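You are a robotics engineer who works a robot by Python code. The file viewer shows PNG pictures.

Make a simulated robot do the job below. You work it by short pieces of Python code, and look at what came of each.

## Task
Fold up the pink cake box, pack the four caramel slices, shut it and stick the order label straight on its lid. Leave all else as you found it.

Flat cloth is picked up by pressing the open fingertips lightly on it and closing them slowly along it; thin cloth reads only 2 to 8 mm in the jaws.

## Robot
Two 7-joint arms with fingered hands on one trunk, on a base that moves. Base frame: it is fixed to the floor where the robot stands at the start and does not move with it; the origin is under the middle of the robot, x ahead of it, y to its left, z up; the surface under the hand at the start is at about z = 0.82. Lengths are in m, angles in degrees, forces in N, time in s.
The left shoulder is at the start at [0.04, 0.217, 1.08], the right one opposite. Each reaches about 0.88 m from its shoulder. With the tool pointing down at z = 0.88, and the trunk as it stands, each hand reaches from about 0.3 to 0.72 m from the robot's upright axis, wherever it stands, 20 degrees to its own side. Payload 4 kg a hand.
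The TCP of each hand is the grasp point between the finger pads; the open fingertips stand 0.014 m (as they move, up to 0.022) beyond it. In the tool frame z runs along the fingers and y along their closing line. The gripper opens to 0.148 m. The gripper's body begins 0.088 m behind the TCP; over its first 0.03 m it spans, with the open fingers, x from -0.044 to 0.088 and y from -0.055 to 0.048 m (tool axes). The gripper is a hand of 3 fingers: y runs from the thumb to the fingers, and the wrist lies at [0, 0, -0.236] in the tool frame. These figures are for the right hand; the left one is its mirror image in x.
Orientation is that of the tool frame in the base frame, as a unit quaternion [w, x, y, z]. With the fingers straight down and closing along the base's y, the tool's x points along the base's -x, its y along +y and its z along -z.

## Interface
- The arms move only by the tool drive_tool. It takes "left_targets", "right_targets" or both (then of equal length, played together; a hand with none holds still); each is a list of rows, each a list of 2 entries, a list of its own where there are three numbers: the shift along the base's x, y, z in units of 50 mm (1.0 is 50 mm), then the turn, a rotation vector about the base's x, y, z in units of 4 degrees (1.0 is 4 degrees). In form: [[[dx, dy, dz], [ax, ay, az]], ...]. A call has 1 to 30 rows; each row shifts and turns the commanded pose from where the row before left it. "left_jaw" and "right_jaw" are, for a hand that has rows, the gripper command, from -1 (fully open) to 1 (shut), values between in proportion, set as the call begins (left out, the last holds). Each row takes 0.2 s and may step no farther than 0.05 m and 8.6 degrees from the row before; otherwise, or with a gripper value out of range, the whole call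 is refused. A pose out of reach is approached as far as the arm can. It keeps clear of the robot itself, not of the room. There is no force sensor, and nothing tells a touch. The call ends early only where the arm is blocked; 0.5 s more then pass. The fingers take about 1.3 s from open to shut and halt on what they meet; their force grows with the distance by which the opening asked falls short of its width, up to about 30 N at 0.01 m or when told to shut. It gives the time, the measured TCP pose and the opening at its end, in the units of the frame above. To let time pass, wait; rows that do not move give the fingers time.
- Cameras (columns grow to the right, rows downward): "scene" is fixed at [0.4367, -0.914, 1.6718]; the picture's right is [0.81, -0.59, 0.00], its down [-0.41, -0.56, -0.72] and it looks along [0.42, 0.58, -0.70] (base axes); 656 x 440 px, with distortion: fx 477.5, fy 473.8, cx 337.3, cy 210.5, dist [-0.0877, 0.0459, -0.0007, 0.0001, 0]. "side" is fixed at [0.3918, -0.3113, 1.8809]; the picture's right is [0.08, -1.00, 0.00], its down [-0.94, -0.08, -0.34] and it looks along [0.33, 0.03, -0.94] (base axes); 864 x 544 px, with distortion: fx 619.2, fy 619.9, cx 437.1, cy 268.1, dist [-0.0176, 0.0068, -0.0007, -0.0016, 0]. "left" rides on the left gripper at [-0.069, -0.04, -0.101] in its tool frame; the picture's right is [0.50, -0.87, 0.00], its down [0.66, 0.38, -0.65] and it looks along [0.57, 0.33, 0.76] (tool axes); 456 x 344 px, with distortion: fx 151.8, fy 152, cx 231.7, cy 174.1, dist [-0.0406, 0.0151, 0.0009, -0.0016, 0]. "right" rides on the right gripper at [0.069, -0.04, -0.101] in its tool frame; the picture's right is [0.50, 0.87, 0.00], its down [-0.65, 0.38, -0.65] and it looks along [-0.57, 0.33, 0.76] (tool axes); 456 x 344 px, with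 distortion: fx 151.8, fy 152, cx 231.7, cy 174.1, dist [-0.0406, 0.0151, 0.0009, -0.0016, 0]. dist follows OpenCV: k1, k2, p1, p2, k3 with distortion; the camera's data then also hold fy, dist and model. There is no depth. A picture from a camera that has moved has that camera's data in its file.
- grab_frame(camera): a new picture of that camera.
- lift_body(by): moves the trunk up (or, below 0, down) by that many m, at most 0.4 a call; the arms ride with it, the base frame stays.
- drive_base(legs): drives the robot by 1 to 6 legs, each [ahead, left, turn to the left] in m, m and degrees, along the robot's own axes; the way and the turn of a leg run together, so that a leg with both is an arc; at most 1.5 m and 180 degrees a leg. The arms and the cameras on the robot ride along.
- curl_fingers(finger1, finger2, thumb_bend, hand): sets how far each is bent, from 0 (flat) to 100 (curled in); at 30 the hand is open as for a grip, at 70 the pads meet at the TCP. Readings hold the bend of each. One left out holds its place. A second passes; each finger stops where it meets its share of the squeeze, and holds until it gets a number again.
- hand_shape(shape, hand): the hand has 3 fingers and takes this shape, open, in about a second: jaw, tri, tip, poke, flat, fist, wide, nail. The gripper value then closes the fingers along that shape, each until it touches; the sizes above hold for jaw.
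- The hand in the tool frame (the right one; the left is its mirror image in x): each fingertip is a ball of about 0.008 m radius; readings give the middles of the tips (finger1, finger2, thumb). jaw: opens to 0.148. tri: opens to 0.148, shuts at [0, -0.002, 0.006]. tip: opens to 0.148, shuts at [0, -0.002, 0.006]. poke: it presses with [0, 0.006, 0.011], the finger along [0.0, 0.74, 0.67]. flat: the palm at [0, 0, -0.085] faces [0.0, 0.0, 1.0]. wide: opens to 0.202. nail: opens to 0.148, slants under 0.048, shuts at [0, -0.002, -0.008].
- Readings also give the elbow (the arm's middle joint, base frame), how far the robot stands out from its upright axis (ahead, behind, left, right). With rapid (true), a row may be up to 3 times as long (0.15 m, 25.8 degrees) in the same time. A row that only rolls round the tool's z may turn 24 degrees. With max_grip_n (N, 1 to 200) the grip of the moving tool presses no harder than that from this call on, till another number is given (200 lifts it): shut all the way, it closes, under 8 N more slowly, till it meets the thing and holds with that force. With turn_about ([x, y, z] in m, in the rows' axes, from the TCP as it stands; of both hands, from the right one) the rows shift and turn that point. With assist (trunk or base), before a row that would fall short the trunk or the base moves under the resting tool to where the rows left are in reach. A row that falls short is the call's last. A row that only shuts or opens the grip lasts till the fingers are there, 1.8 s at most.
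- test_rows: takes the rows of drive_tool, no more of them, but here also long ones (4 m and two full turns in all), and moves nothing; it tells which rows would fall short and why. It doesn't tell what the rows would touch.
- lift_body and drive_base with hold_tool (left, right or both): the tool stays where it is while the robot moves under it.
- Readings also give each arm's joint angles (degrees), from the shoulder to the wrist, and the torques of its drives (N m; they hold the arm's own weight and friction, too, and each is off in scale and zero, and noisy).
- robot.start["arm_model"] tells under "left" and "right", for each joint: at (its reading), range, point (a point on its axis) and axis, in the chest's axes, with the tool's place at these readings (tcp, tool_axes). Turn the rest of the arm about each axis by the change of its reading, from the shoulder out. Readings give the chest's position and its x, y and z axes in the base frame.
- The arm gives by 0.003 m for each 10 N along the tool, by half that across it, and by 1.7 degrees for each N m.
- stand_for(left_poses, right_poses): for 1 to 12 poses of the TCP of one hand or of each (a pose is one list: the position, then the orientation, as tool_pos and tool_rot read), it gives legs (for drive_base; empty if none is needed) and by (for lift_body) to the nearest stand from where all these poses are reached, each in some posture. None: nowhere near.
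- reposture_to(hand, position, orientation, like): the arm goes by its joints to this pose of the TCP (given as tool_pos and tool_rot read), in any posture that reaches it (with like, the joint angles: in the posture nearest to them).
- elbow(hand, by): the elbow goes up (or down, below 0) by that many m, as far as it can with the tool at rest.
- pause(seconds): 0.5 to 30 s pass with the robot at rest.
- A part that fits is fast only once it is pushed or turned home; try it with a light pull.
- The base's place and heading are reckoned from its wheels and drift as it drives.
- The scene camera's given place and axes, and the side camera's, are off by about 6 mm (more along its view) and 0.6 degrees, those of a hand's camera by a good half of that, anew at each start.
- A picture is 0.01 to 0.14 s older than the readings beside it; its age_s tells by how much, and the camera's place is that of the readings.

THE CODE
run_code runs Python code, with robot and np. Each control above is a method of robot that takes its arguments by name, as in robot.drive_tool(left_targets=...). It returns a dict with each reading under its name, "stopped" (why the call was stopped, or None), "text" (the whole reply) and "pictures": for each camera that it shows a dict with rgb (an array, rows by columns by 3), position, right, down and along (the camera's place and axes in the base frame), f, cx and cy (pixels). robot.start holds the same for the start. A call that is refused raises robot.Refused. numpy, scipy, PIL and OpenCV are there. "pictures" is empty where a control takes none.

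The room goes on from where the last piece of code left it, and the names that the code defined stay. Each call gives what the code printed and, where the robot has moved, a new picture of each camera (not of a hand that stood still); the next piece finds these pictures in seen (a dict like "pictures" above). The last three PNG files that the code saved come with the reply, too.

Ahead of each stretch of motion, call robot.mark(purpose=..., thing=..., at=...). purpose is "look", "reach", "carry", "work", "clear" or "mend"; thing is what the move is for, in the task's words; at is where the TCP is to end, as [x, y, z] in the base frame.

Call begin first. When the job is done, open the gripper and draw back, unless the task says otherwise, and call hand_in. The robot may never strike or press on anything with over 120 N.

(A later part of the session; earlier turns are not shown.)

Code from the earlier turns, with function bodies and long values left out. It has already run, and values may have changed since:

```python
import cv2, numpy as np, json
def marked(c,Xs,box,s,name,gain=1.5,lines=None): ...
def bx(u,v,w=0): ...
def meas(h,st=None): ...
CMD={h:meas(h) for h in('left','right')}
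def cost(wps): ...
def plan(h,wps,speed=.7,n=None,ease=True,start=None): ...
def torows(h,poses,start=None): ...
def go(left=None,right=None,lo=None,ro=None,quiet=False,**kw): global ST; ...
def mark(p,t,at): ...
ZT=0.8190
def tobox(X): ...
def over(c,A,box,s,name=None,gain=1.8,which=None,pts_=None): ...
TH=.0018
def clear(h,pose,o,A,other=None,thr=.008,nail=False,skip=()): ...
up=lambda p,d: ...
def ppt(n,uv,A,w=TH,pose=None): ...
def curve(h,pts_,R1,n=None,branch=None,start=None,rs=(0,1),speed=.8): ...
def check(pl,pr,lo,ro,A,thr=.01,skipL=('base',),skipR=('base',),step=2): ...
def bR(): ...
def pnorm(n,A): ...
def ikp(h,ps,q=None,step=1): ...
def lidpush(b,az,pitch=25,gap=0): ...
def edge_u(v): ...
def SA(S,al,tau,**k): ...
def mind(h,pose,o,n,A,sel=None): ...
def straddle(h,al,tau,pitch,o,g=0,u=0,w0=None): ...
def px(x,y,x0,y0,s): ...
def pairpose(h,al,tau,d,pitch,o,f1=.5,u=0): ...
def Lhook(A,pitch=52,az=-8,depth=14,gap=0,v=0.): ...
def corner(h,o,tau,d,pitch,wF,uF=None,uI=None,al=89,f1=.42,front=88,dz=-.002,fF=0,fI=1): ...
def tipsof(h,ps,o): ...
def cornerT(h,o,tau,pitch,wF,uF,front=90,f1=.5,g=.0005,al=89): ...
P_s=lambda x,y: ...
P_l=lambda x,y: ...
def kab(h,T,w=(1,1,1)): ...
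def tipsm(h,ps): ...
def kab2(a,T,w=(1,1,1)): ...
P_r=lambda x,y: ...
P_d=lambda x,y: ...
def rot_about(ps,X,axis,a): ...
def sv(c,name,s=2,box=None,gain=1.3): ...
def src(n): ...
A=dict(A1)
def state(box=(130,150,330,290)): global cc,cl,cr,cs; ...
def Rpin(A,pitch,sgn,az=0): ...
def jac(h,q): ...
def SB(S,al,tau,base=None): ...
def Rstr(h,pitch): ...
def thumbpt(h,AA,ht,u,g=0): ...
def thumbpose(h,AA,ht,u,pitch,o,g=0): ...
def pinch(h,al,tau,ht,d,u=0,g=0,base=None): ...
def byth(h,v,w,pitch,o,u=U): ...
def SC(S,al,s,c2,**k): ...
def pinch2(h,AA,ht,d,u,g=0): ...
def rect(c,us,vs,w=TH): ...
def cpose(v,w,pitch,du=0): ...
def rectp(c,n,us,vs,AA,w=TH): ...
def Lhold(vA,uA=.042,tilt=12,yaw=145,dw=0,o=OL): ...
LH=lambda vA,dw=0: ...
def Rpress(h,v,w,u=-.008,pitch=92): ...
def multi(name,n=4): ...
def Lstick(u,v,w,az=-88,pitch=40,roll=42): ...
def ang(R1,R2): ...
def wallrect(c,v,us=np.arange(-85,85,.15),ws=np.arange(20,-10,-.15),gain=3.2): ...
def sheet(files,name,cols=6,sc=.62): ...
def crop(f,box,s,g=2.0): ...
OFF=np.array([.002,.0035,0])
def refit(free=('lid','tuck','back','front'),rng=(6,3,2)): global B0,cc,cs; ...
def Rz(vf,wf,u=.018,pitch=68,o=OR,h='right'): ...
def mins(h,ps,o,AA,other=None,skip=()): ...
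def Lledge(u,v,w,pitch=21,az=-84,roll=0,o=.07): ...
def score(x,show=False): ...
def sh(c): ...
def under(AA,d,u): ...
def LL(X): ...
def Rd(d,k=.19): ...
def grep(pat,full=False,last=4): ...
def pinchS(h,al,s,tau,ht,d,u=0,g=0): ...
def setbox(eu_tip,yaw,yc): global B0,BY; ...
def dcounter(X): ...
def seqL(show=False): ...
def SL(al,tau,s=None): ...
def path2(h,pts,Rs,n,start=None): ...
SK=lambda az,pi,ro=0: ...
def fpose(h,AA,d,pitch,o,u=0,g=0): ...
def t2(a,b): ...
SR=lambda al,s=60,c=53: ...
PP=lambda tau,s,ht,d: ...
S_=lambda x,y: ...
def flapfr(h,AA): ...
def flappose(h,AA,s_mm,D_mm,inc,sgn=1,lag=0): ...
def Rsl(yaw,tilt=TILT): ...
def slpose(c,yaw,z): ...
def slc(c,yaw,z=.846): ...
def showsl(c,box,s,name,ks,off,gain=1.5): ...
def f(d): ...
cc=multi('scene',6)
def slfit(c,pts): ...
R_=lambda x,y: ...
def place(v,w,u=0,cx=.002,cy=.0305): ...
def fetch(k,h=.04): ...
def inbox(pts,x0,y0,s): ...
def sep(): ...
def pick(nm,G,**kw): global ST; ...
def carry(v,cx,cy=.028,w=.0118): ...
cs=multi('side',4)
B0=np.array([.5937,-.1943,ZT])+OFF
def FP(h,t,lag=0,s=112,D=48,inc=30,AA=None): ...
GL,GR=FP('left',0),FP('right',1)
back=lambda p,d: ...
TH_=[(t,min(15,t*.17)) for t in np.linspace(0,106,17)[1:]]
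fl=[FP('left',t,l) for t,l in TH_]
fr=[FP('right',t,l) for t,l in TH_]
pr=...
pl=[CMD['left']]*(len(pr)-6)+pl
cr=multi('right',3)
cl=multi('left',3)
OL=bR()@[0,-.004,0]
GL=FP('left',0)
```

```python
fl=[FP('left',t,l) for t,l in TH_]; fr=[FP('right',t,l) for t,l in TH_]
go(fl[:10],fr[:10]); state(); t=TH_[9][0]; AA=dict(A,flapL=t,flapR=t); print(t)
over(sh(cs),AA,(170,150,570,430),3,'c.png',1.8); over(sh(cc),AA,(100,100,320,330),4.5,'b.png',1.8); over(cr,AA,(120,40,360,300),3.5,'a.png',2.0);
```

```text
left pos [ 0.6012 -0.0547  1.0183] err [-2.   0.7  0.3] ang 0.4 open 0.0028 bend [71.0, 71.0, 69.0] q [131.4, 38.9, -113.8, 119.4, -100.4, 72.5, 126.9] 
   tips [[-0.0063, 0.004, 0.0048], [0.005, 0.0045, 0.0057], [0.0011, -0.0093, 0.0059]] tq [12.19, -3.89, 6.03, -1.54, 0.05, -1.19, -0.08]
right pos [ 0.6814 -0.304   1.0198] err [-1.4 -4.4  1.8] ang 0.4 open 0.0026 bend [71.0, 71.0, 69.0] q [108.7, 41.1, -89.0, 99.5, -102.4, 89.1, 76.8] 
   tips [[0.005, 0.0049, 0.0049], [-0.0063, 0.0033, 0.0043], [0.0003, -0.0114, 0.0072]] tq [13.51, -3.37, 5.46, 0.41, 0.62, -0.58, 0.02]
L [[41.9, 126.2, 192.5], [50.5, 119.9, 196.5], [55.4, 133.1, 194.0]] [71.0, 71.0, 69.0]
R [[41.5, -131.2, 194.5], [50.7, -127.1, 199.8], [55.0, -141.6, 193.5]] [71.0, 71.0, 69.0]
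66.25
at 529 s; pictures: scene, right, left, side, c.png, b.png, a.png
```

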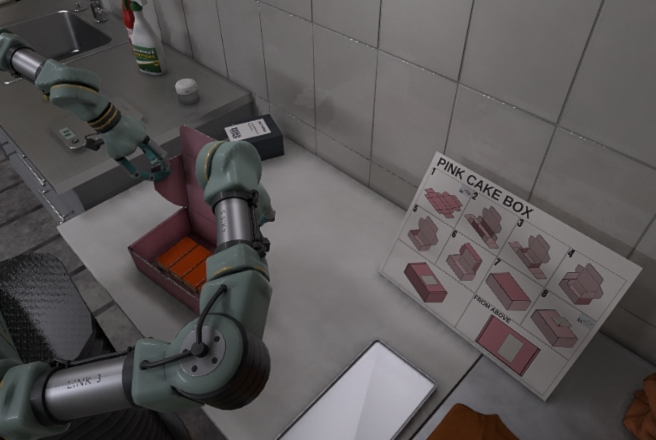

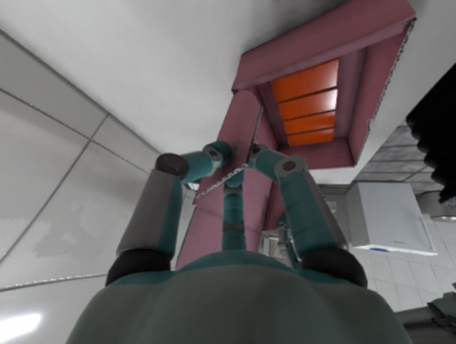

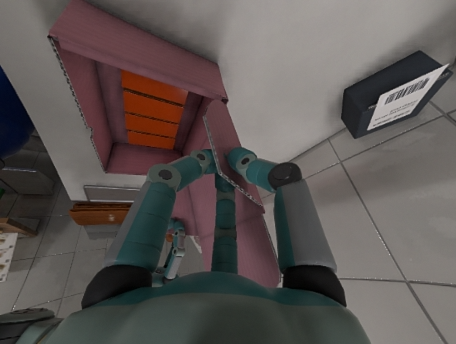

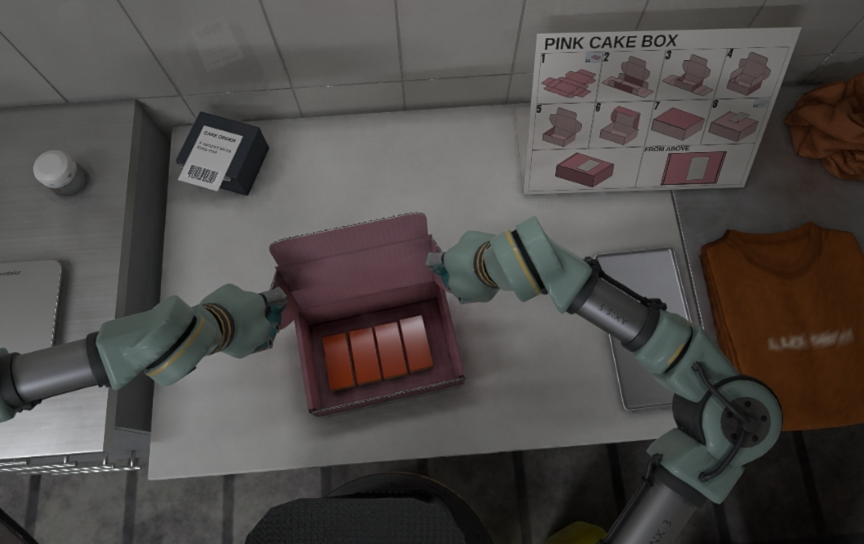

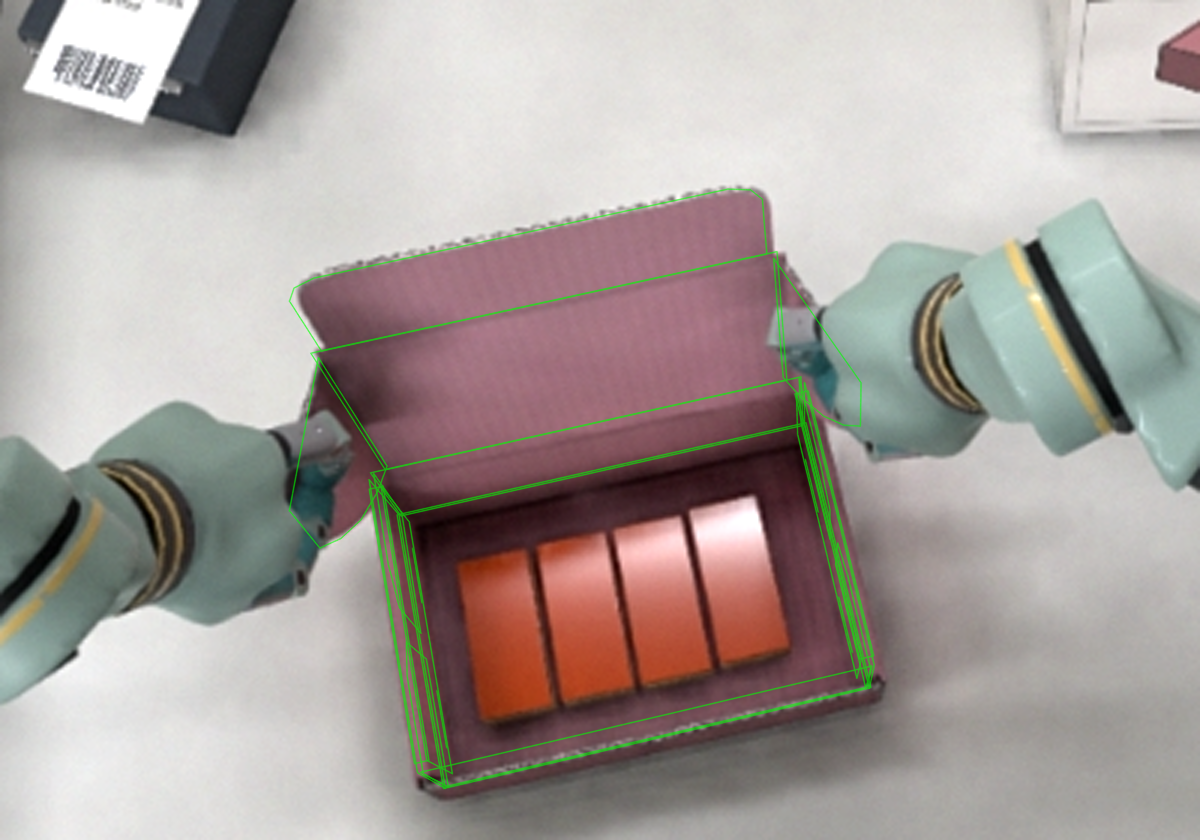

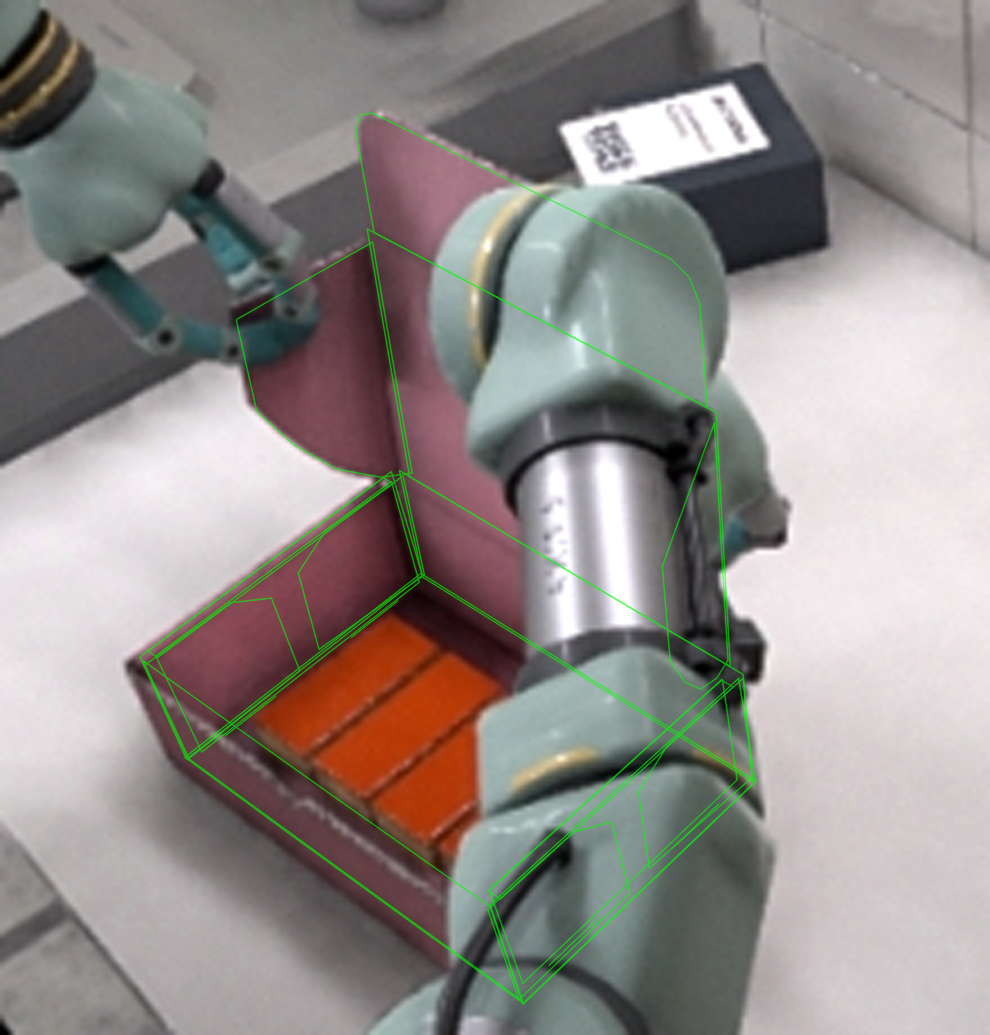

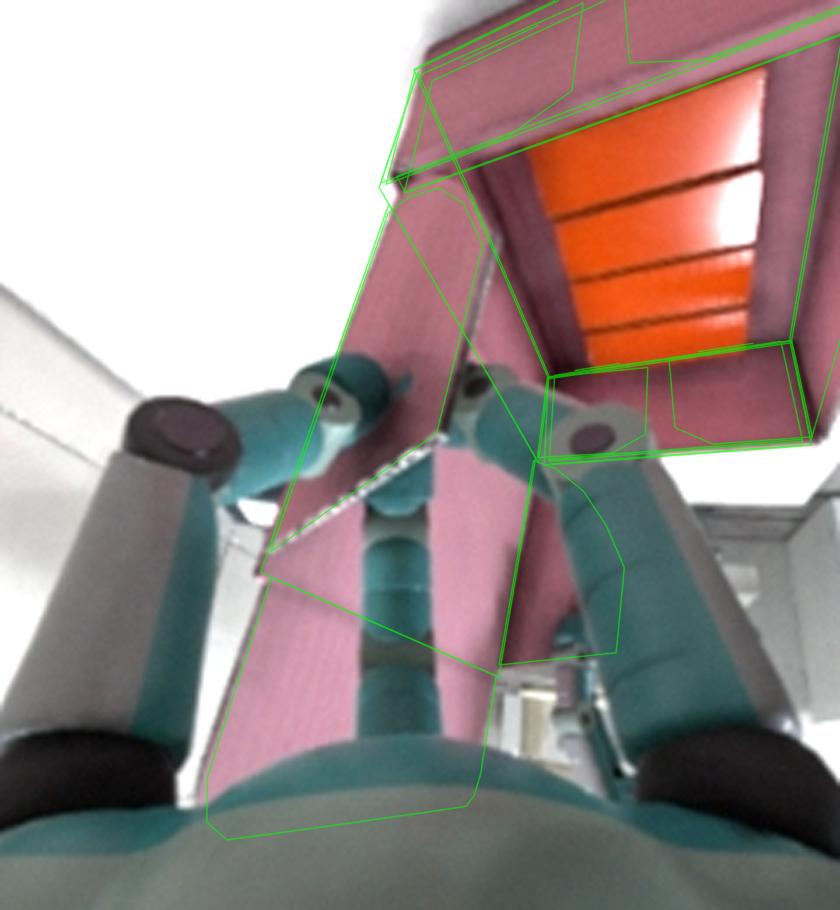

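```python
A.update(AA); B0=B0+bR()@[-.007,-.002,0]; A['lid']=-5
refit(free=('lid','tuck','back','flapL','flapR'),rng=(6,3,2)); state()
over(sh(cs),A,(220,180,520,430),3.6,'c.png',1.8); over(sh(cc),A,(100,100,320,330),4.5,'b.png',1.8); over(cl,A,(30,0,330,300),3.5,'a.png',2.0)
for h in('left','right'):
    e,s,n=flapfr(h,A); S=h[0].upper(); sg=1 if S=='L' else -1; O=ppt('flap'+S,[(157,sg*111)],A,TH/2)[0]; p,R=meas(h); X=p+R@[0,-.002,.006]-O-(OL if h=='left' else 0)
    print(h,'s,D,n',(np.array([X@s,X@e,X@n])*1000).round(1))
```

```text
fit 456 rms 0.86 [ 0.5861 -0.1973 17.1971  3.7632 -3.9201 81.8422 61.9929 58.1164] ('lid', 'tuck', 'back', 'flapL', 'flapR')
L [[48.2, 127.4, 192.5], [56.9, 121.2, 196.5], [61.6, 134.5, 194.0]] [71.0, 71.0, 69.0]
R [[51.6, -130.0, 194.5], [60.8, -125.8, 199.8], [65.3, -140.2, 193.5]] [71.0, 71.0, 69.0]
left s,D,n [351.1 -66.9 700.1]
right s,D,n [ 281.   798.2 -632.4]
at 529 s; pictures: c.png, b.png, a.png
```

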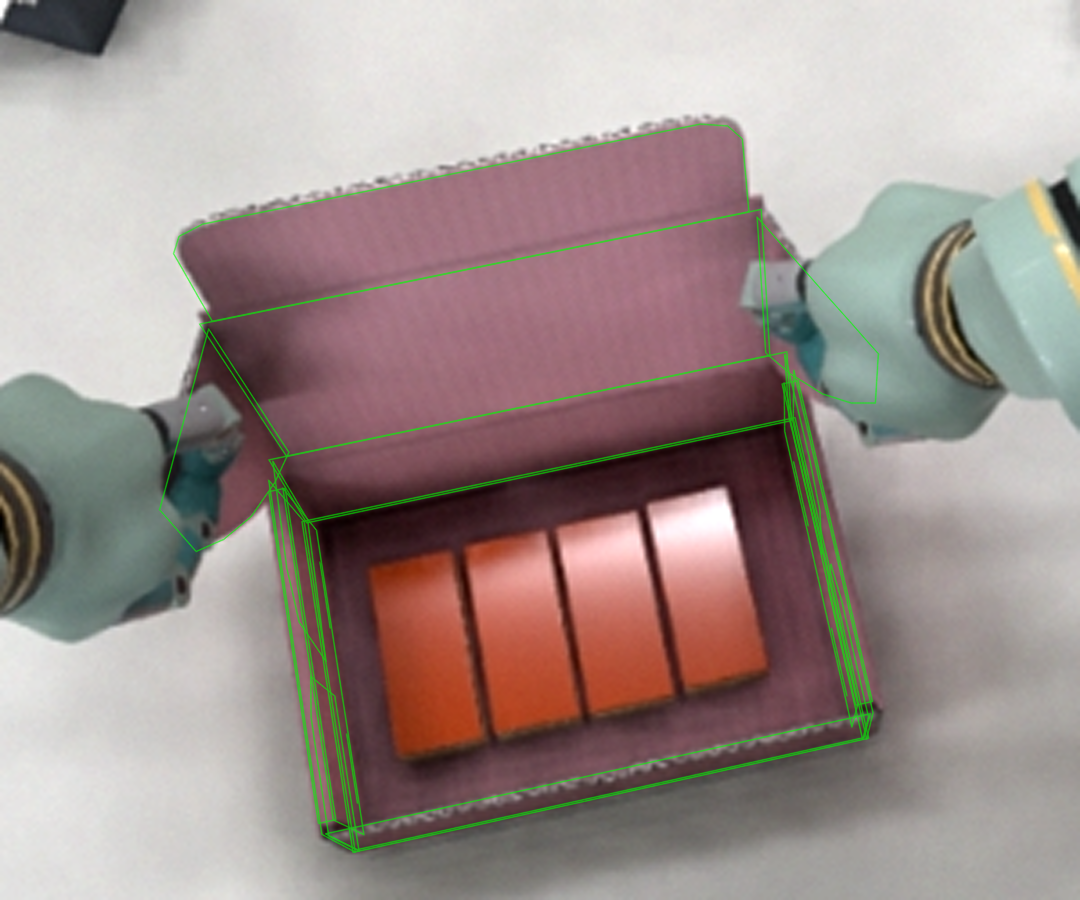

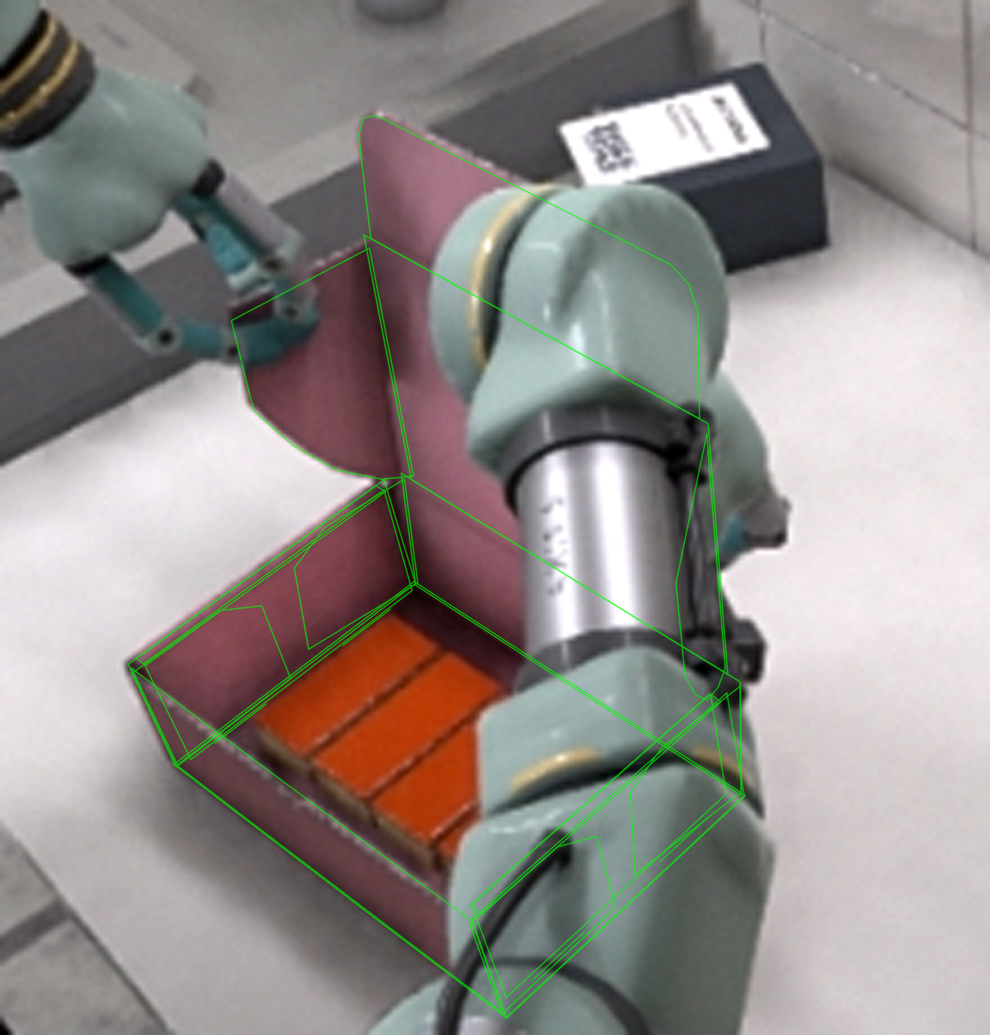

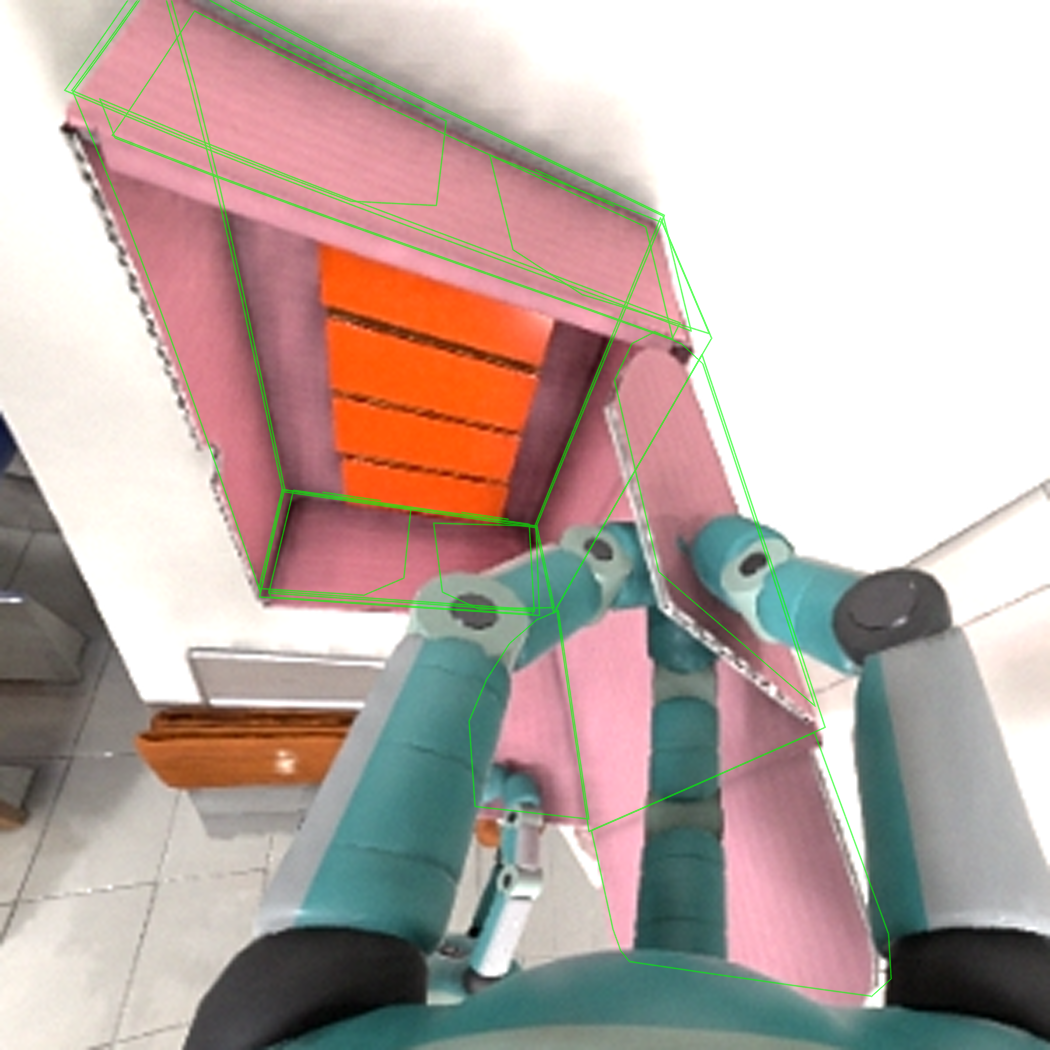

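```python
B0=np.array([.5937,-.1943,ZT])+OFF; BY=18.04; B0=B0+bR()@[-.008,-.002,0]; A.update(back=87.5,lid=-6,tuck=1,flapL=66,flapR=66)
dd=lambda i:bR()@np.array([-.002,-.002,-.003])*min(1,(i+1)/3)
fl2=[(p+dd(i),R) for i,(p,R) in enumerate(fl[10:])]; fr2=[(p+dd(i),R) for i,(p,R) in enumerate(fr[10:])]
go(fl2+[fl2[-1]]*3,fr2+[fr2[-1]]*3); A.update(flapL=106,flapR=106); state()
over(sh(cs),A,(220,180,520,430),3.6,'c.png',1.8); over(cl,A,(30,0,330,300),3.5,'a.png',2.0); over(cr,A,(130,0,430,300),3.5,'b.png',2.0);
```

```text
left pos [ 0.6079 -0.0922  1.0172] err [-3.3 -0.8  2. ] ang 0.3 open 0.003 bend [71.0, 71.0, 69.0] q [133.5, 20.1, -115.9, 113.1, -104.7, 85.6, 165.0] 
   tips [[-0.0067, 0.0052, 0.0054], [0.006, 0.0041, 0.005], [0.0011, -0.0093, 0.0059]] tq [11.58, 0.3, 4.21, -1.78, -0.26, -0.82, -0.11]
right pos [ 0.6671 -0.2729  1.0178] err [-2.2 -3.3  2.6] ang 0.5 open 0.0027 bend [71.0, 71.0, 69.0] q [114.6, 31.5, -94.4, 108.2, -119.6, 97.0, 126.2] 
   tips [[0.0049, 0.0043, 0.0048], [-0.0071, 0.0035, 0.0036], [0.0003, -0.0114, 0.0072]] tq [12.26, -3.64, 3.95, -0.15, 0.63, -0.46, -0.09]
L [[46.4, 86.7, 190.5], [57.8, 88.0, 196.1], [53.4, 101.4, 193.3]] [71.0, 71.0, 69.0]
R [[48.1, -93.8, 192.4], [58.5, -94.8, 198.5], [53.0, -109.6, 192.1]] [71.0, 71.0, 69.0]
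at 531 s; pictures: scene, right, left, side, c.png, a.png, b.png
```

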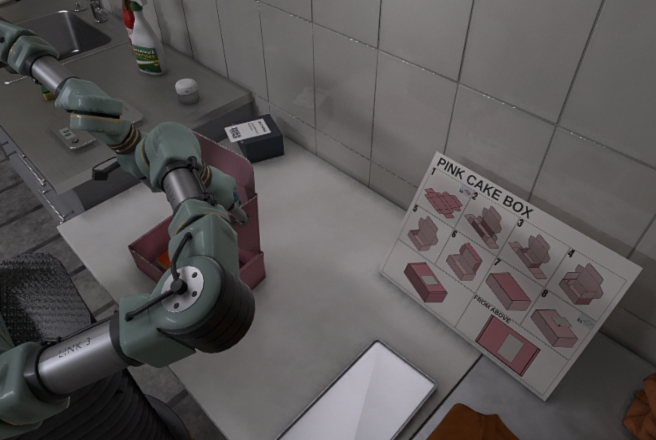

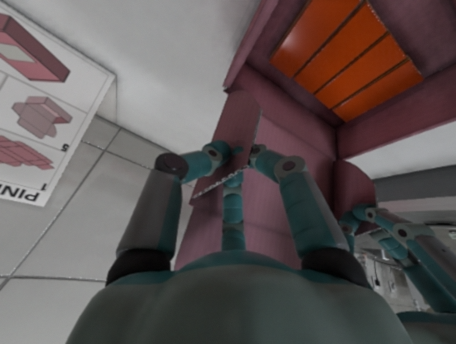

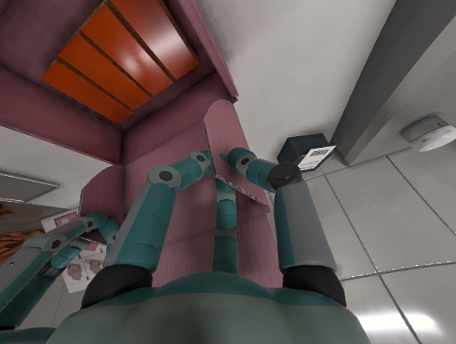

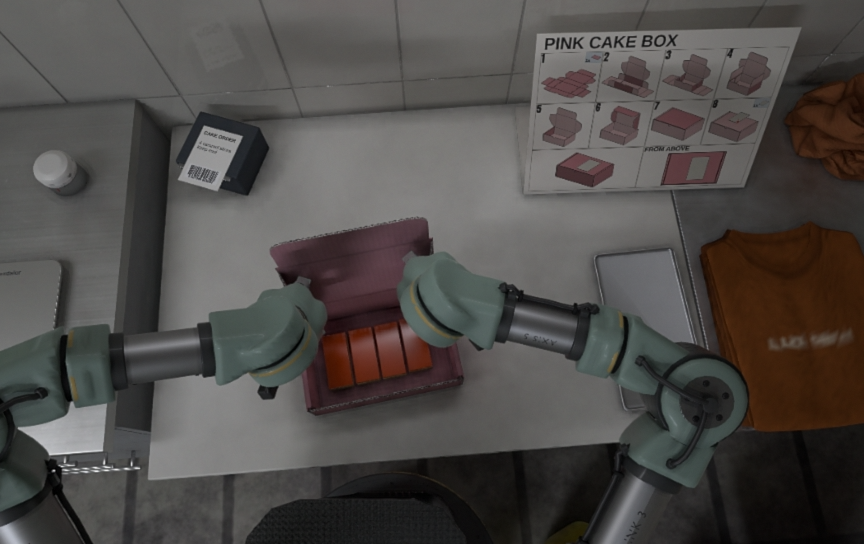

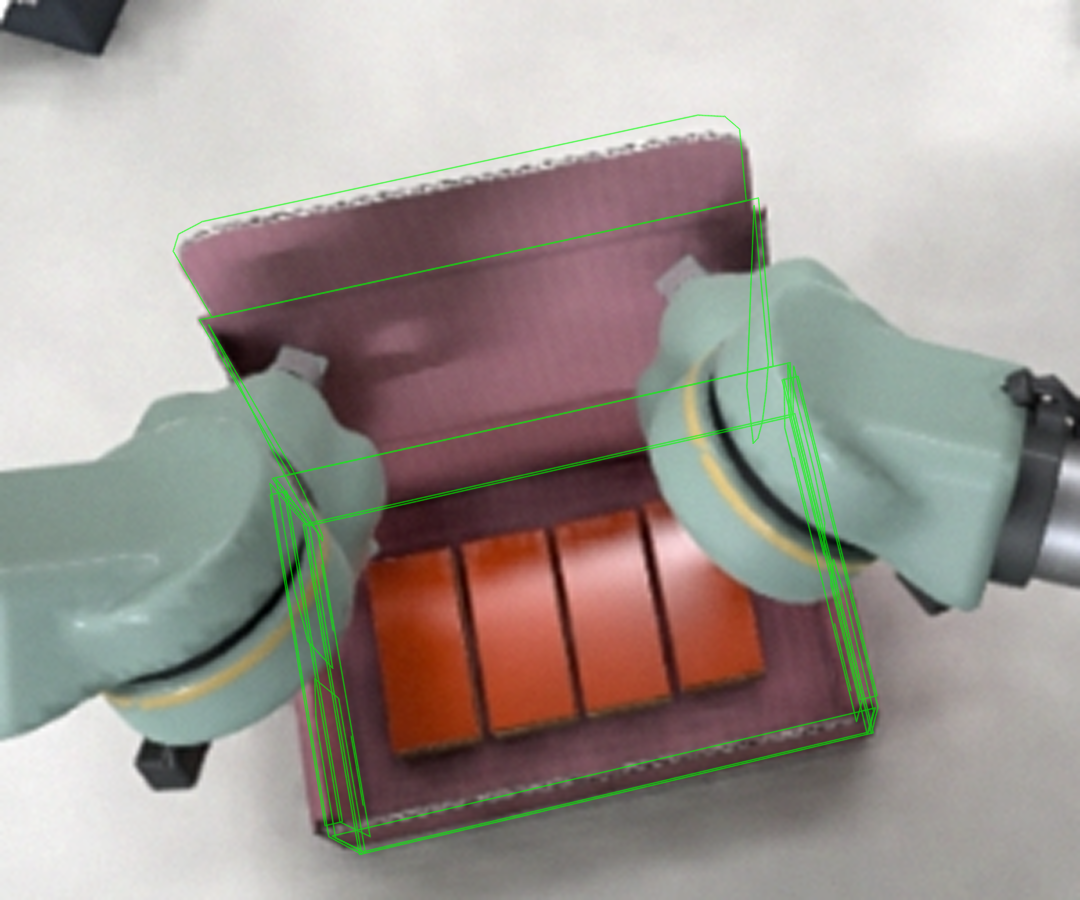

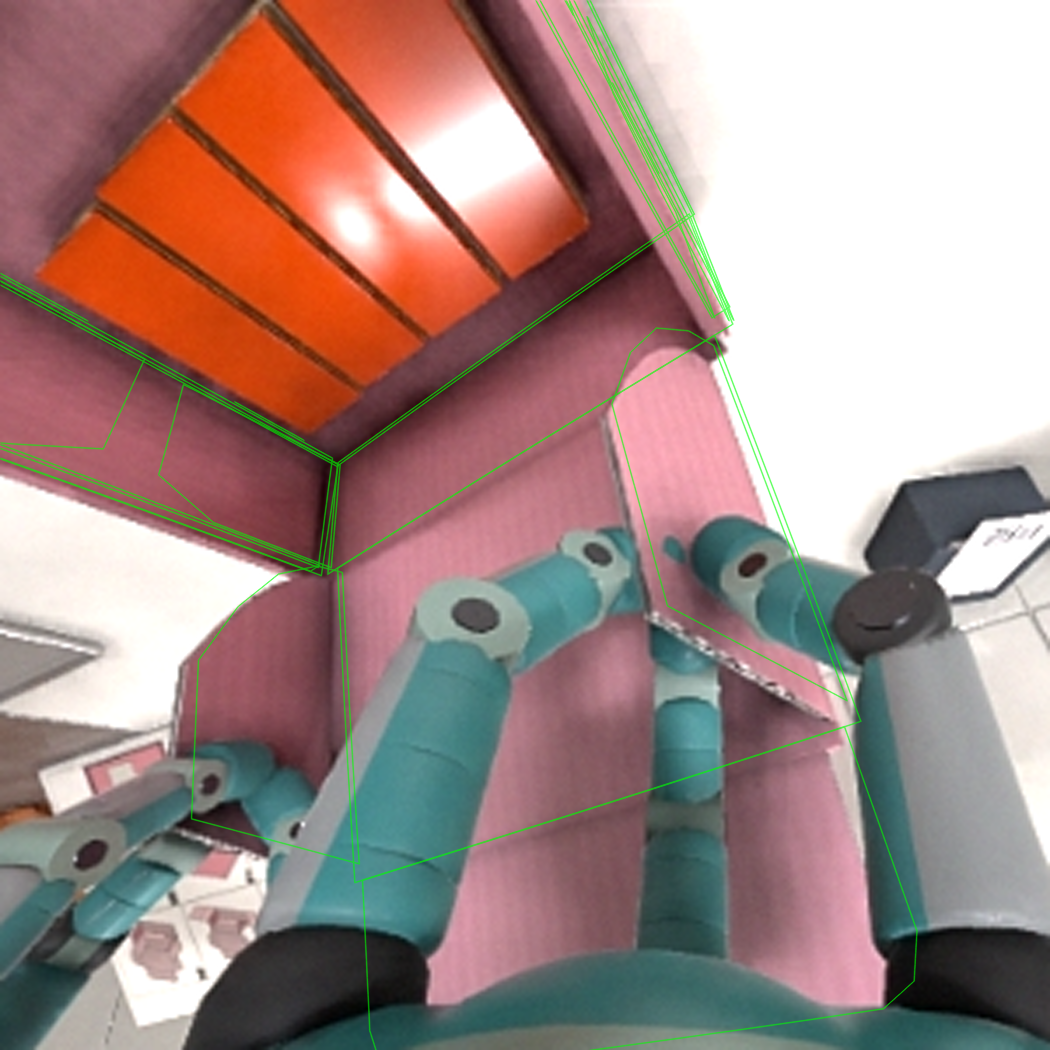

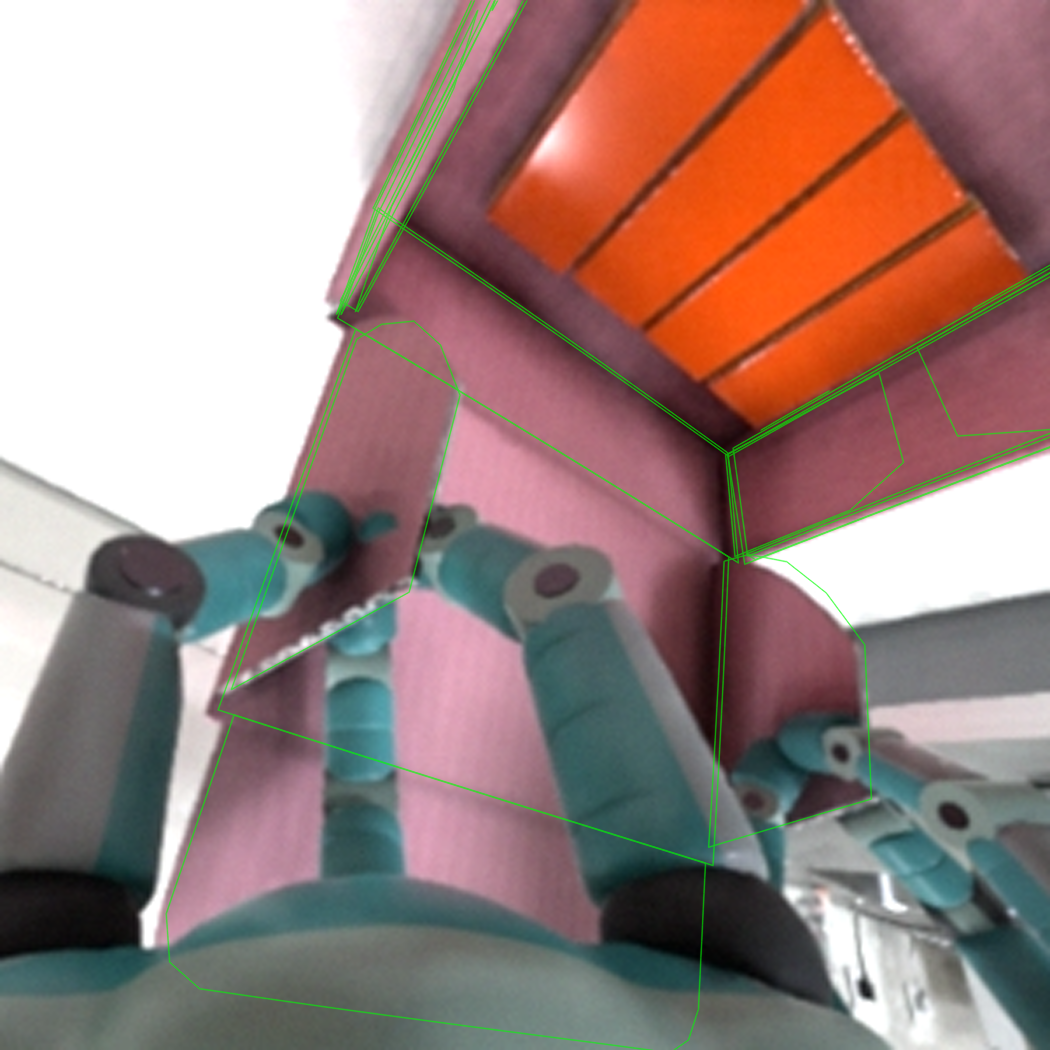

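```python
A.update(lid=-4,flapL=58,flapR=58); B0=B0+bR()@[0,.001,0]
cL,cR=CMD['left'],CMD['right']
def rel(c,sg):
    return [up(c,[.001,sg*.003,0]),up(c,[.003,sg*.012,0]),up(c,[.005,sg*.022,.002]),up(c,[.005,sg*.029,.012]),up(c,[.003,sg*.033,.032])]
rl,rr=rel(cL,1),rel(cR,-1)
def tuckfr(AA):
    P=ppt('tuck',[(320,0),(370,0)],AA,TH/2); return (P[1]-P[0])/.05,pnorm('tuck',AA)
def TP(AA,phi,lag,b=52,v=15,h='left'):
    AA=dict(AA,tuck=phi); e,n=tuckfr(AA); X=ppt('tuck',[(313+b,v)],AA,TH/2); a=np.radians(lag); e,n=np.cos(a)*e-np.sin(a)*n,np.cos(a)*n+np.sin(a)*e
    z=-e; y=n; R=np.c_[np.cross(y,z),y,z]; return (X-R@[0,-.002,.006]+(OL if h=='left' else 0),R)
T0=TP(A,1,-12); T0p=(T0[0]+tuckfr(A)[0]*.036,T0[1]); print((tobox(T0[0])*1000).round(),bR().T@T0[1])
pl=rl+curve('left',[up(rl[-1],[-.008,-.004,.05])[0],bx(.045,.10,.325),bx(.085,.045,.334),T0p[0]],T0[1],start=rl[-1],speed=.85,rs=(0,.9))
def SP(h,th,lid,g=0,s=112,D=36,pitch=45,AA=None):
    S=h[0].upper(); sg=1 if S=='L' else -1; AA=dict(AA or A,flapL=th,flapR=th,lid=lid); R=Rstr(h,pitch)
    X=ppt('flap'+S,[(157+s,sg*(111+D))],AA,TH/2)-pnorm('flap'+S,AA)*(.009+g)
    return (X-R@[0,.004,.006]+(OL if h=='left' else 0),R)
SR0=SP('right',58,-4,.030)
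pr=rr+curve('right',[up(rr[-1],[.004,-.022,.016])[0],up(SR0,[-.004,-.018,.028])[0],up(SR0,[0,-.012,.004])[0]],SR0[1],start=rr[-1],speed=.6)
print(len(pl),len(pr),(tobox(SR0[0])*1000).round())
check(pl,pr,.034,.03,lambda i:dict(A,flapL=[100,80,64,58][min(i,3)],flapR=[100,80,64,58][min(i,3)]),thr=.008,step=1)
tk=[TP(A,p,l) for p,l in zip(np.linspace(1,100,13)[1:],np.linspace(-12,14,13)[1:])]
r=ikp('left',pl+[T0]+tk); print([q for q,e in r][::4],max(e for q,e in r))
print(robot.test_rows(left_targets=torows('left',pl[::2]+[T0]+tk))['text'][:200])
```

```text
[103.  11. 290.] [[ 2.46708973e-17 -9.93571856e-01  1.13203214e-01]
 [-1.00000000e+00 -4.38639981e-17 -2.24910546e-17]
 [ 2.77555756e-17 -1.13203214e-01 -9.93571856e-01]]
20 15 [  86. -170.  192.]
0 L[ lid:f1m 6 | flapL:f2d 5 ] R[ lid:f1m 7 | flapR:f0d 4 ]
1 L[ lid:f1m 4,f1d 6 | tuck:f1m 7 | flapL:f2d 1 ] R[ lid:f1m 5,f1d 8 | flapR:f1d 7,f2d 5 ]
2 L[ lid:f1m 2,f1d 4 | tuck:f1m 5 | flapL:f1d 7,f2d -1 ] R[ lid:f1m 4,f1d 6 | tuck:f1m 6 | flapR:f1m 6,f1d 2,f2d 3 ]
3 L[ lid:f1m 4,f1d 6 | tuck:f1m 4,f1d 7 | flapL:f1d 3,f2d -0 ] R[ lid:f1m 5,f1d 7 | tuck:f1m 5 | flapR:f1m 5,f1d -2,f2d 3 ]
4 L[ tuck:f1m 7 | flapL:f1d 7,f2d 8 ] R[ flapR:f1d 5 ]
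[array([ 132.,   20., -117.,  112., -105.,   85.,  164.]), array([ 137.,   25., -117.,  112., -102.,   87.,  157.]), array([ 141.,   24., -116.,  103.,  -92.,   93.,  118.]), array([ 142.,   18., -116.,   87.,  -86.,  102.,   77.]), array([ 135.,    5., -119.,   60.,  -84.,  112.,   33.]), array([ 130.,    2., -118.,   57.,  -84.,  109.,   24.]), array([ 139.,    7., -116.,   93.,  -98.,   88.,   64.]), array([ 145.,   -0., -121.,  116., -124.,   85.,  101.]), array([ 145.,  -21., -133.,  127., -148.,  101.,  129.])] 0.0002
every row is in reach
left fingertips at the last pose, as now bent (base frame): [[0.623, -0.165, 1.039], [0.627, -0.176, 1.04], [0.628, -0.169, 1.053]]
at 531 s; pictures: scene, side
```

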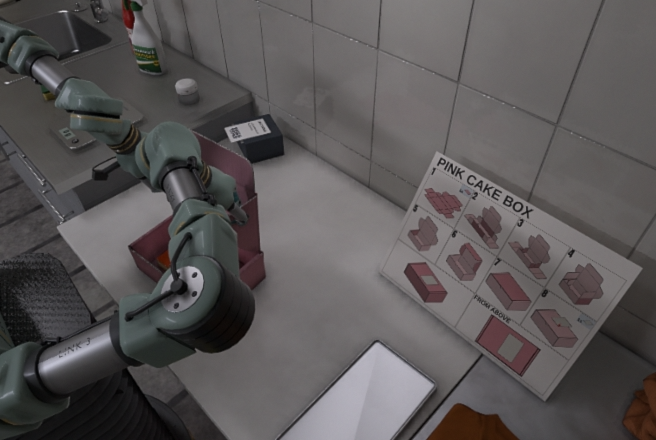

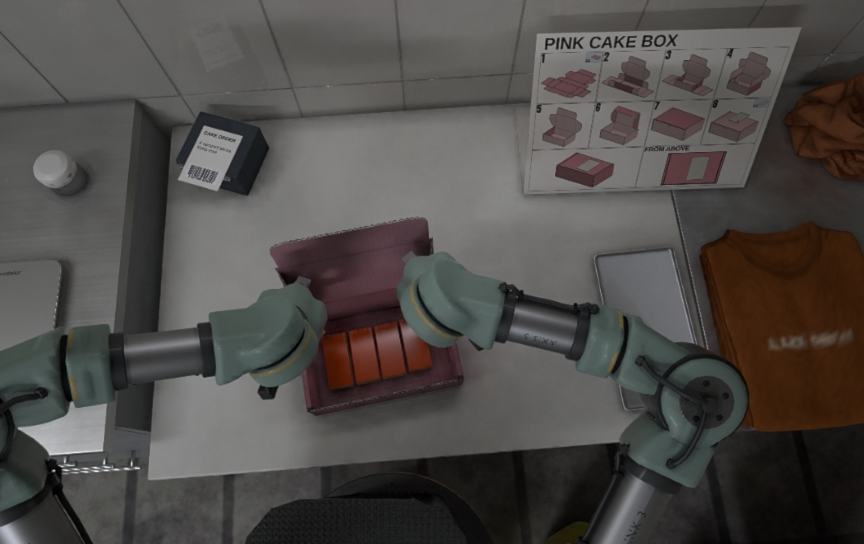

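```python
def rel(h,c):
    P=FP(h,59,-4); P=(P[0]+P[1]@[0,.003,0],P[1]); a=plan(h,[FP(h,83,5),P],n=5,ease=False,start=c); return a+[back(P,.014),back(P,.034)]
rl,rr=rel('left',cL),rel('right',cR)
T0=TP(A,1,-12,v=40); T0p=(T0[0]+tuckfr(A)[0]*.036,T0[1])
pl=rl+curve('left',[up(rl[-1],[-.002,-.004,.045])[0],bx(.062,.125,.318),bx(.092,.07,.334),T0p[0]],T0[1],start=rl[-1],speed=.85,rs=(0,.9))
pr=rr+curve('right',[up(rr[-1],[.012,-.022,.006])[0],up(SR0,[0,-.018,.018])[0],up(SR0,[0,-.012,.002])[0]],SR0[1],start=rr[-1],speed=.7)
print(len(pl),len(pr),max(cost([a,b]) for a,b in zip([cL]+pl,pl)),max(cost([a,b]) for a,b in zip([cR]+pr,pr)))
check(pl,pr,.028,.028,lambda i:dict(A,flapL=[92,82,72,63,58][min(i,4)],flapR=[92,82,72,63,58][min(i,4)]),thr=.008,step=1)
```

```text
18 16 0.7911045400366603 0.6518833292676881
0 L[ flapL:f2d 3 ] R[ flapR:f0d 5,f2d 8 ]
1 L[ flapL:f2d 3 ] R[ flapR:f0d 6,f1d 8,f2d 8 ]
2 L[ flapL:f2d 2 ] R[ flapR:f2d 6 ]
3 L[ flapL:f2d 1 ] R[ flapR:f2d 5 ]
4 L[ flapL:f2d 4 ] R[ flapR:f1d 6,f2d 7 ]
5 L[ flapL:f2d 3 ] R[ flapR:f1d 7,f2d 6 ]
at 531 s; pictures: none, as the robot has not moved
```

```python
mark('clear','side flaps of the cake box lid',rl[-1][0]); n0=len(rl)
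go(rl,rr,lo=.028,ro=.028,quiet=True)
mark('reach','front tuck of the cake box lid',T0[0])
go(pl[n0:],pr[n0:],lo=.036,ro=0)
A.update(lid=-3,back=87,tuck=1); refit(free=('lid','tuck','flapL','flapR')); state(); cl=multi('left',3)
over(sh(cs),A,(220,180,520,430),3.6,'c.png',1.8); over(cl,A,(90,20,370,300),3.5,'a.png',2.0); over(cr,A,(100,20,400,300),3.5,'b.png',2.0);
```

```text
left pos [ 0.6772 -0.1278  1.1461] err [-1.5 -0.9  0.9] ang 0.3 open 0.035 bend [60.0, 60.0, 61.0] q [134.2, 4.3, -118.9, 56.9, -84.6, 114.7, 18.8] 
   tips [[-0.0223, 0.0126, 0.0057], [0.0227, 0.0133, 0.0053], [0.0002, -0.0259, 0.0062]] tq [16.34, 3.87, 3.51, -1.99, 0.18, -0.32, -0.04]
right pos [ 0.7268 -0.3418  1.0148] err [-0.  -1.   2.2] ang 0.4 open 0.0001 bend [70.0, 70.0, 70.0] q [99.8, 35.0, -88.9, 55.3, -79.3, 112.2, 65.2] 
   tips [[0.0062, 0.0044, 0.0068], [-0.0062, 0.0034, 0.0065], [-0.0005, -0.0066, 0.0068]] tq [15.15, -1.53, 3.52, 0.4, 0.61, 0.13, 0.07]
fit 621 rms 0.92 [ 0.5877 -0.1959 16.3209 -1.9135  1.6838 53.8845 52.0781] ('lid', 'tuck', 'flapL', 'flapR')
L [[89.6, 59.4, 320.1], [90.1, 14.4, 320.4], [128.5, 38.0, 323.8]] [60.0, 60.0, 61.0]
R [[83.1, -174.1, 194.1], [95.5, -174.6, 193.7], [90.1, -181.7, 186.3]] [70.0, 70.0, 70.0]
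at 540 s; pictures: scene, right, left, side, c.png, a.png, b.png
```

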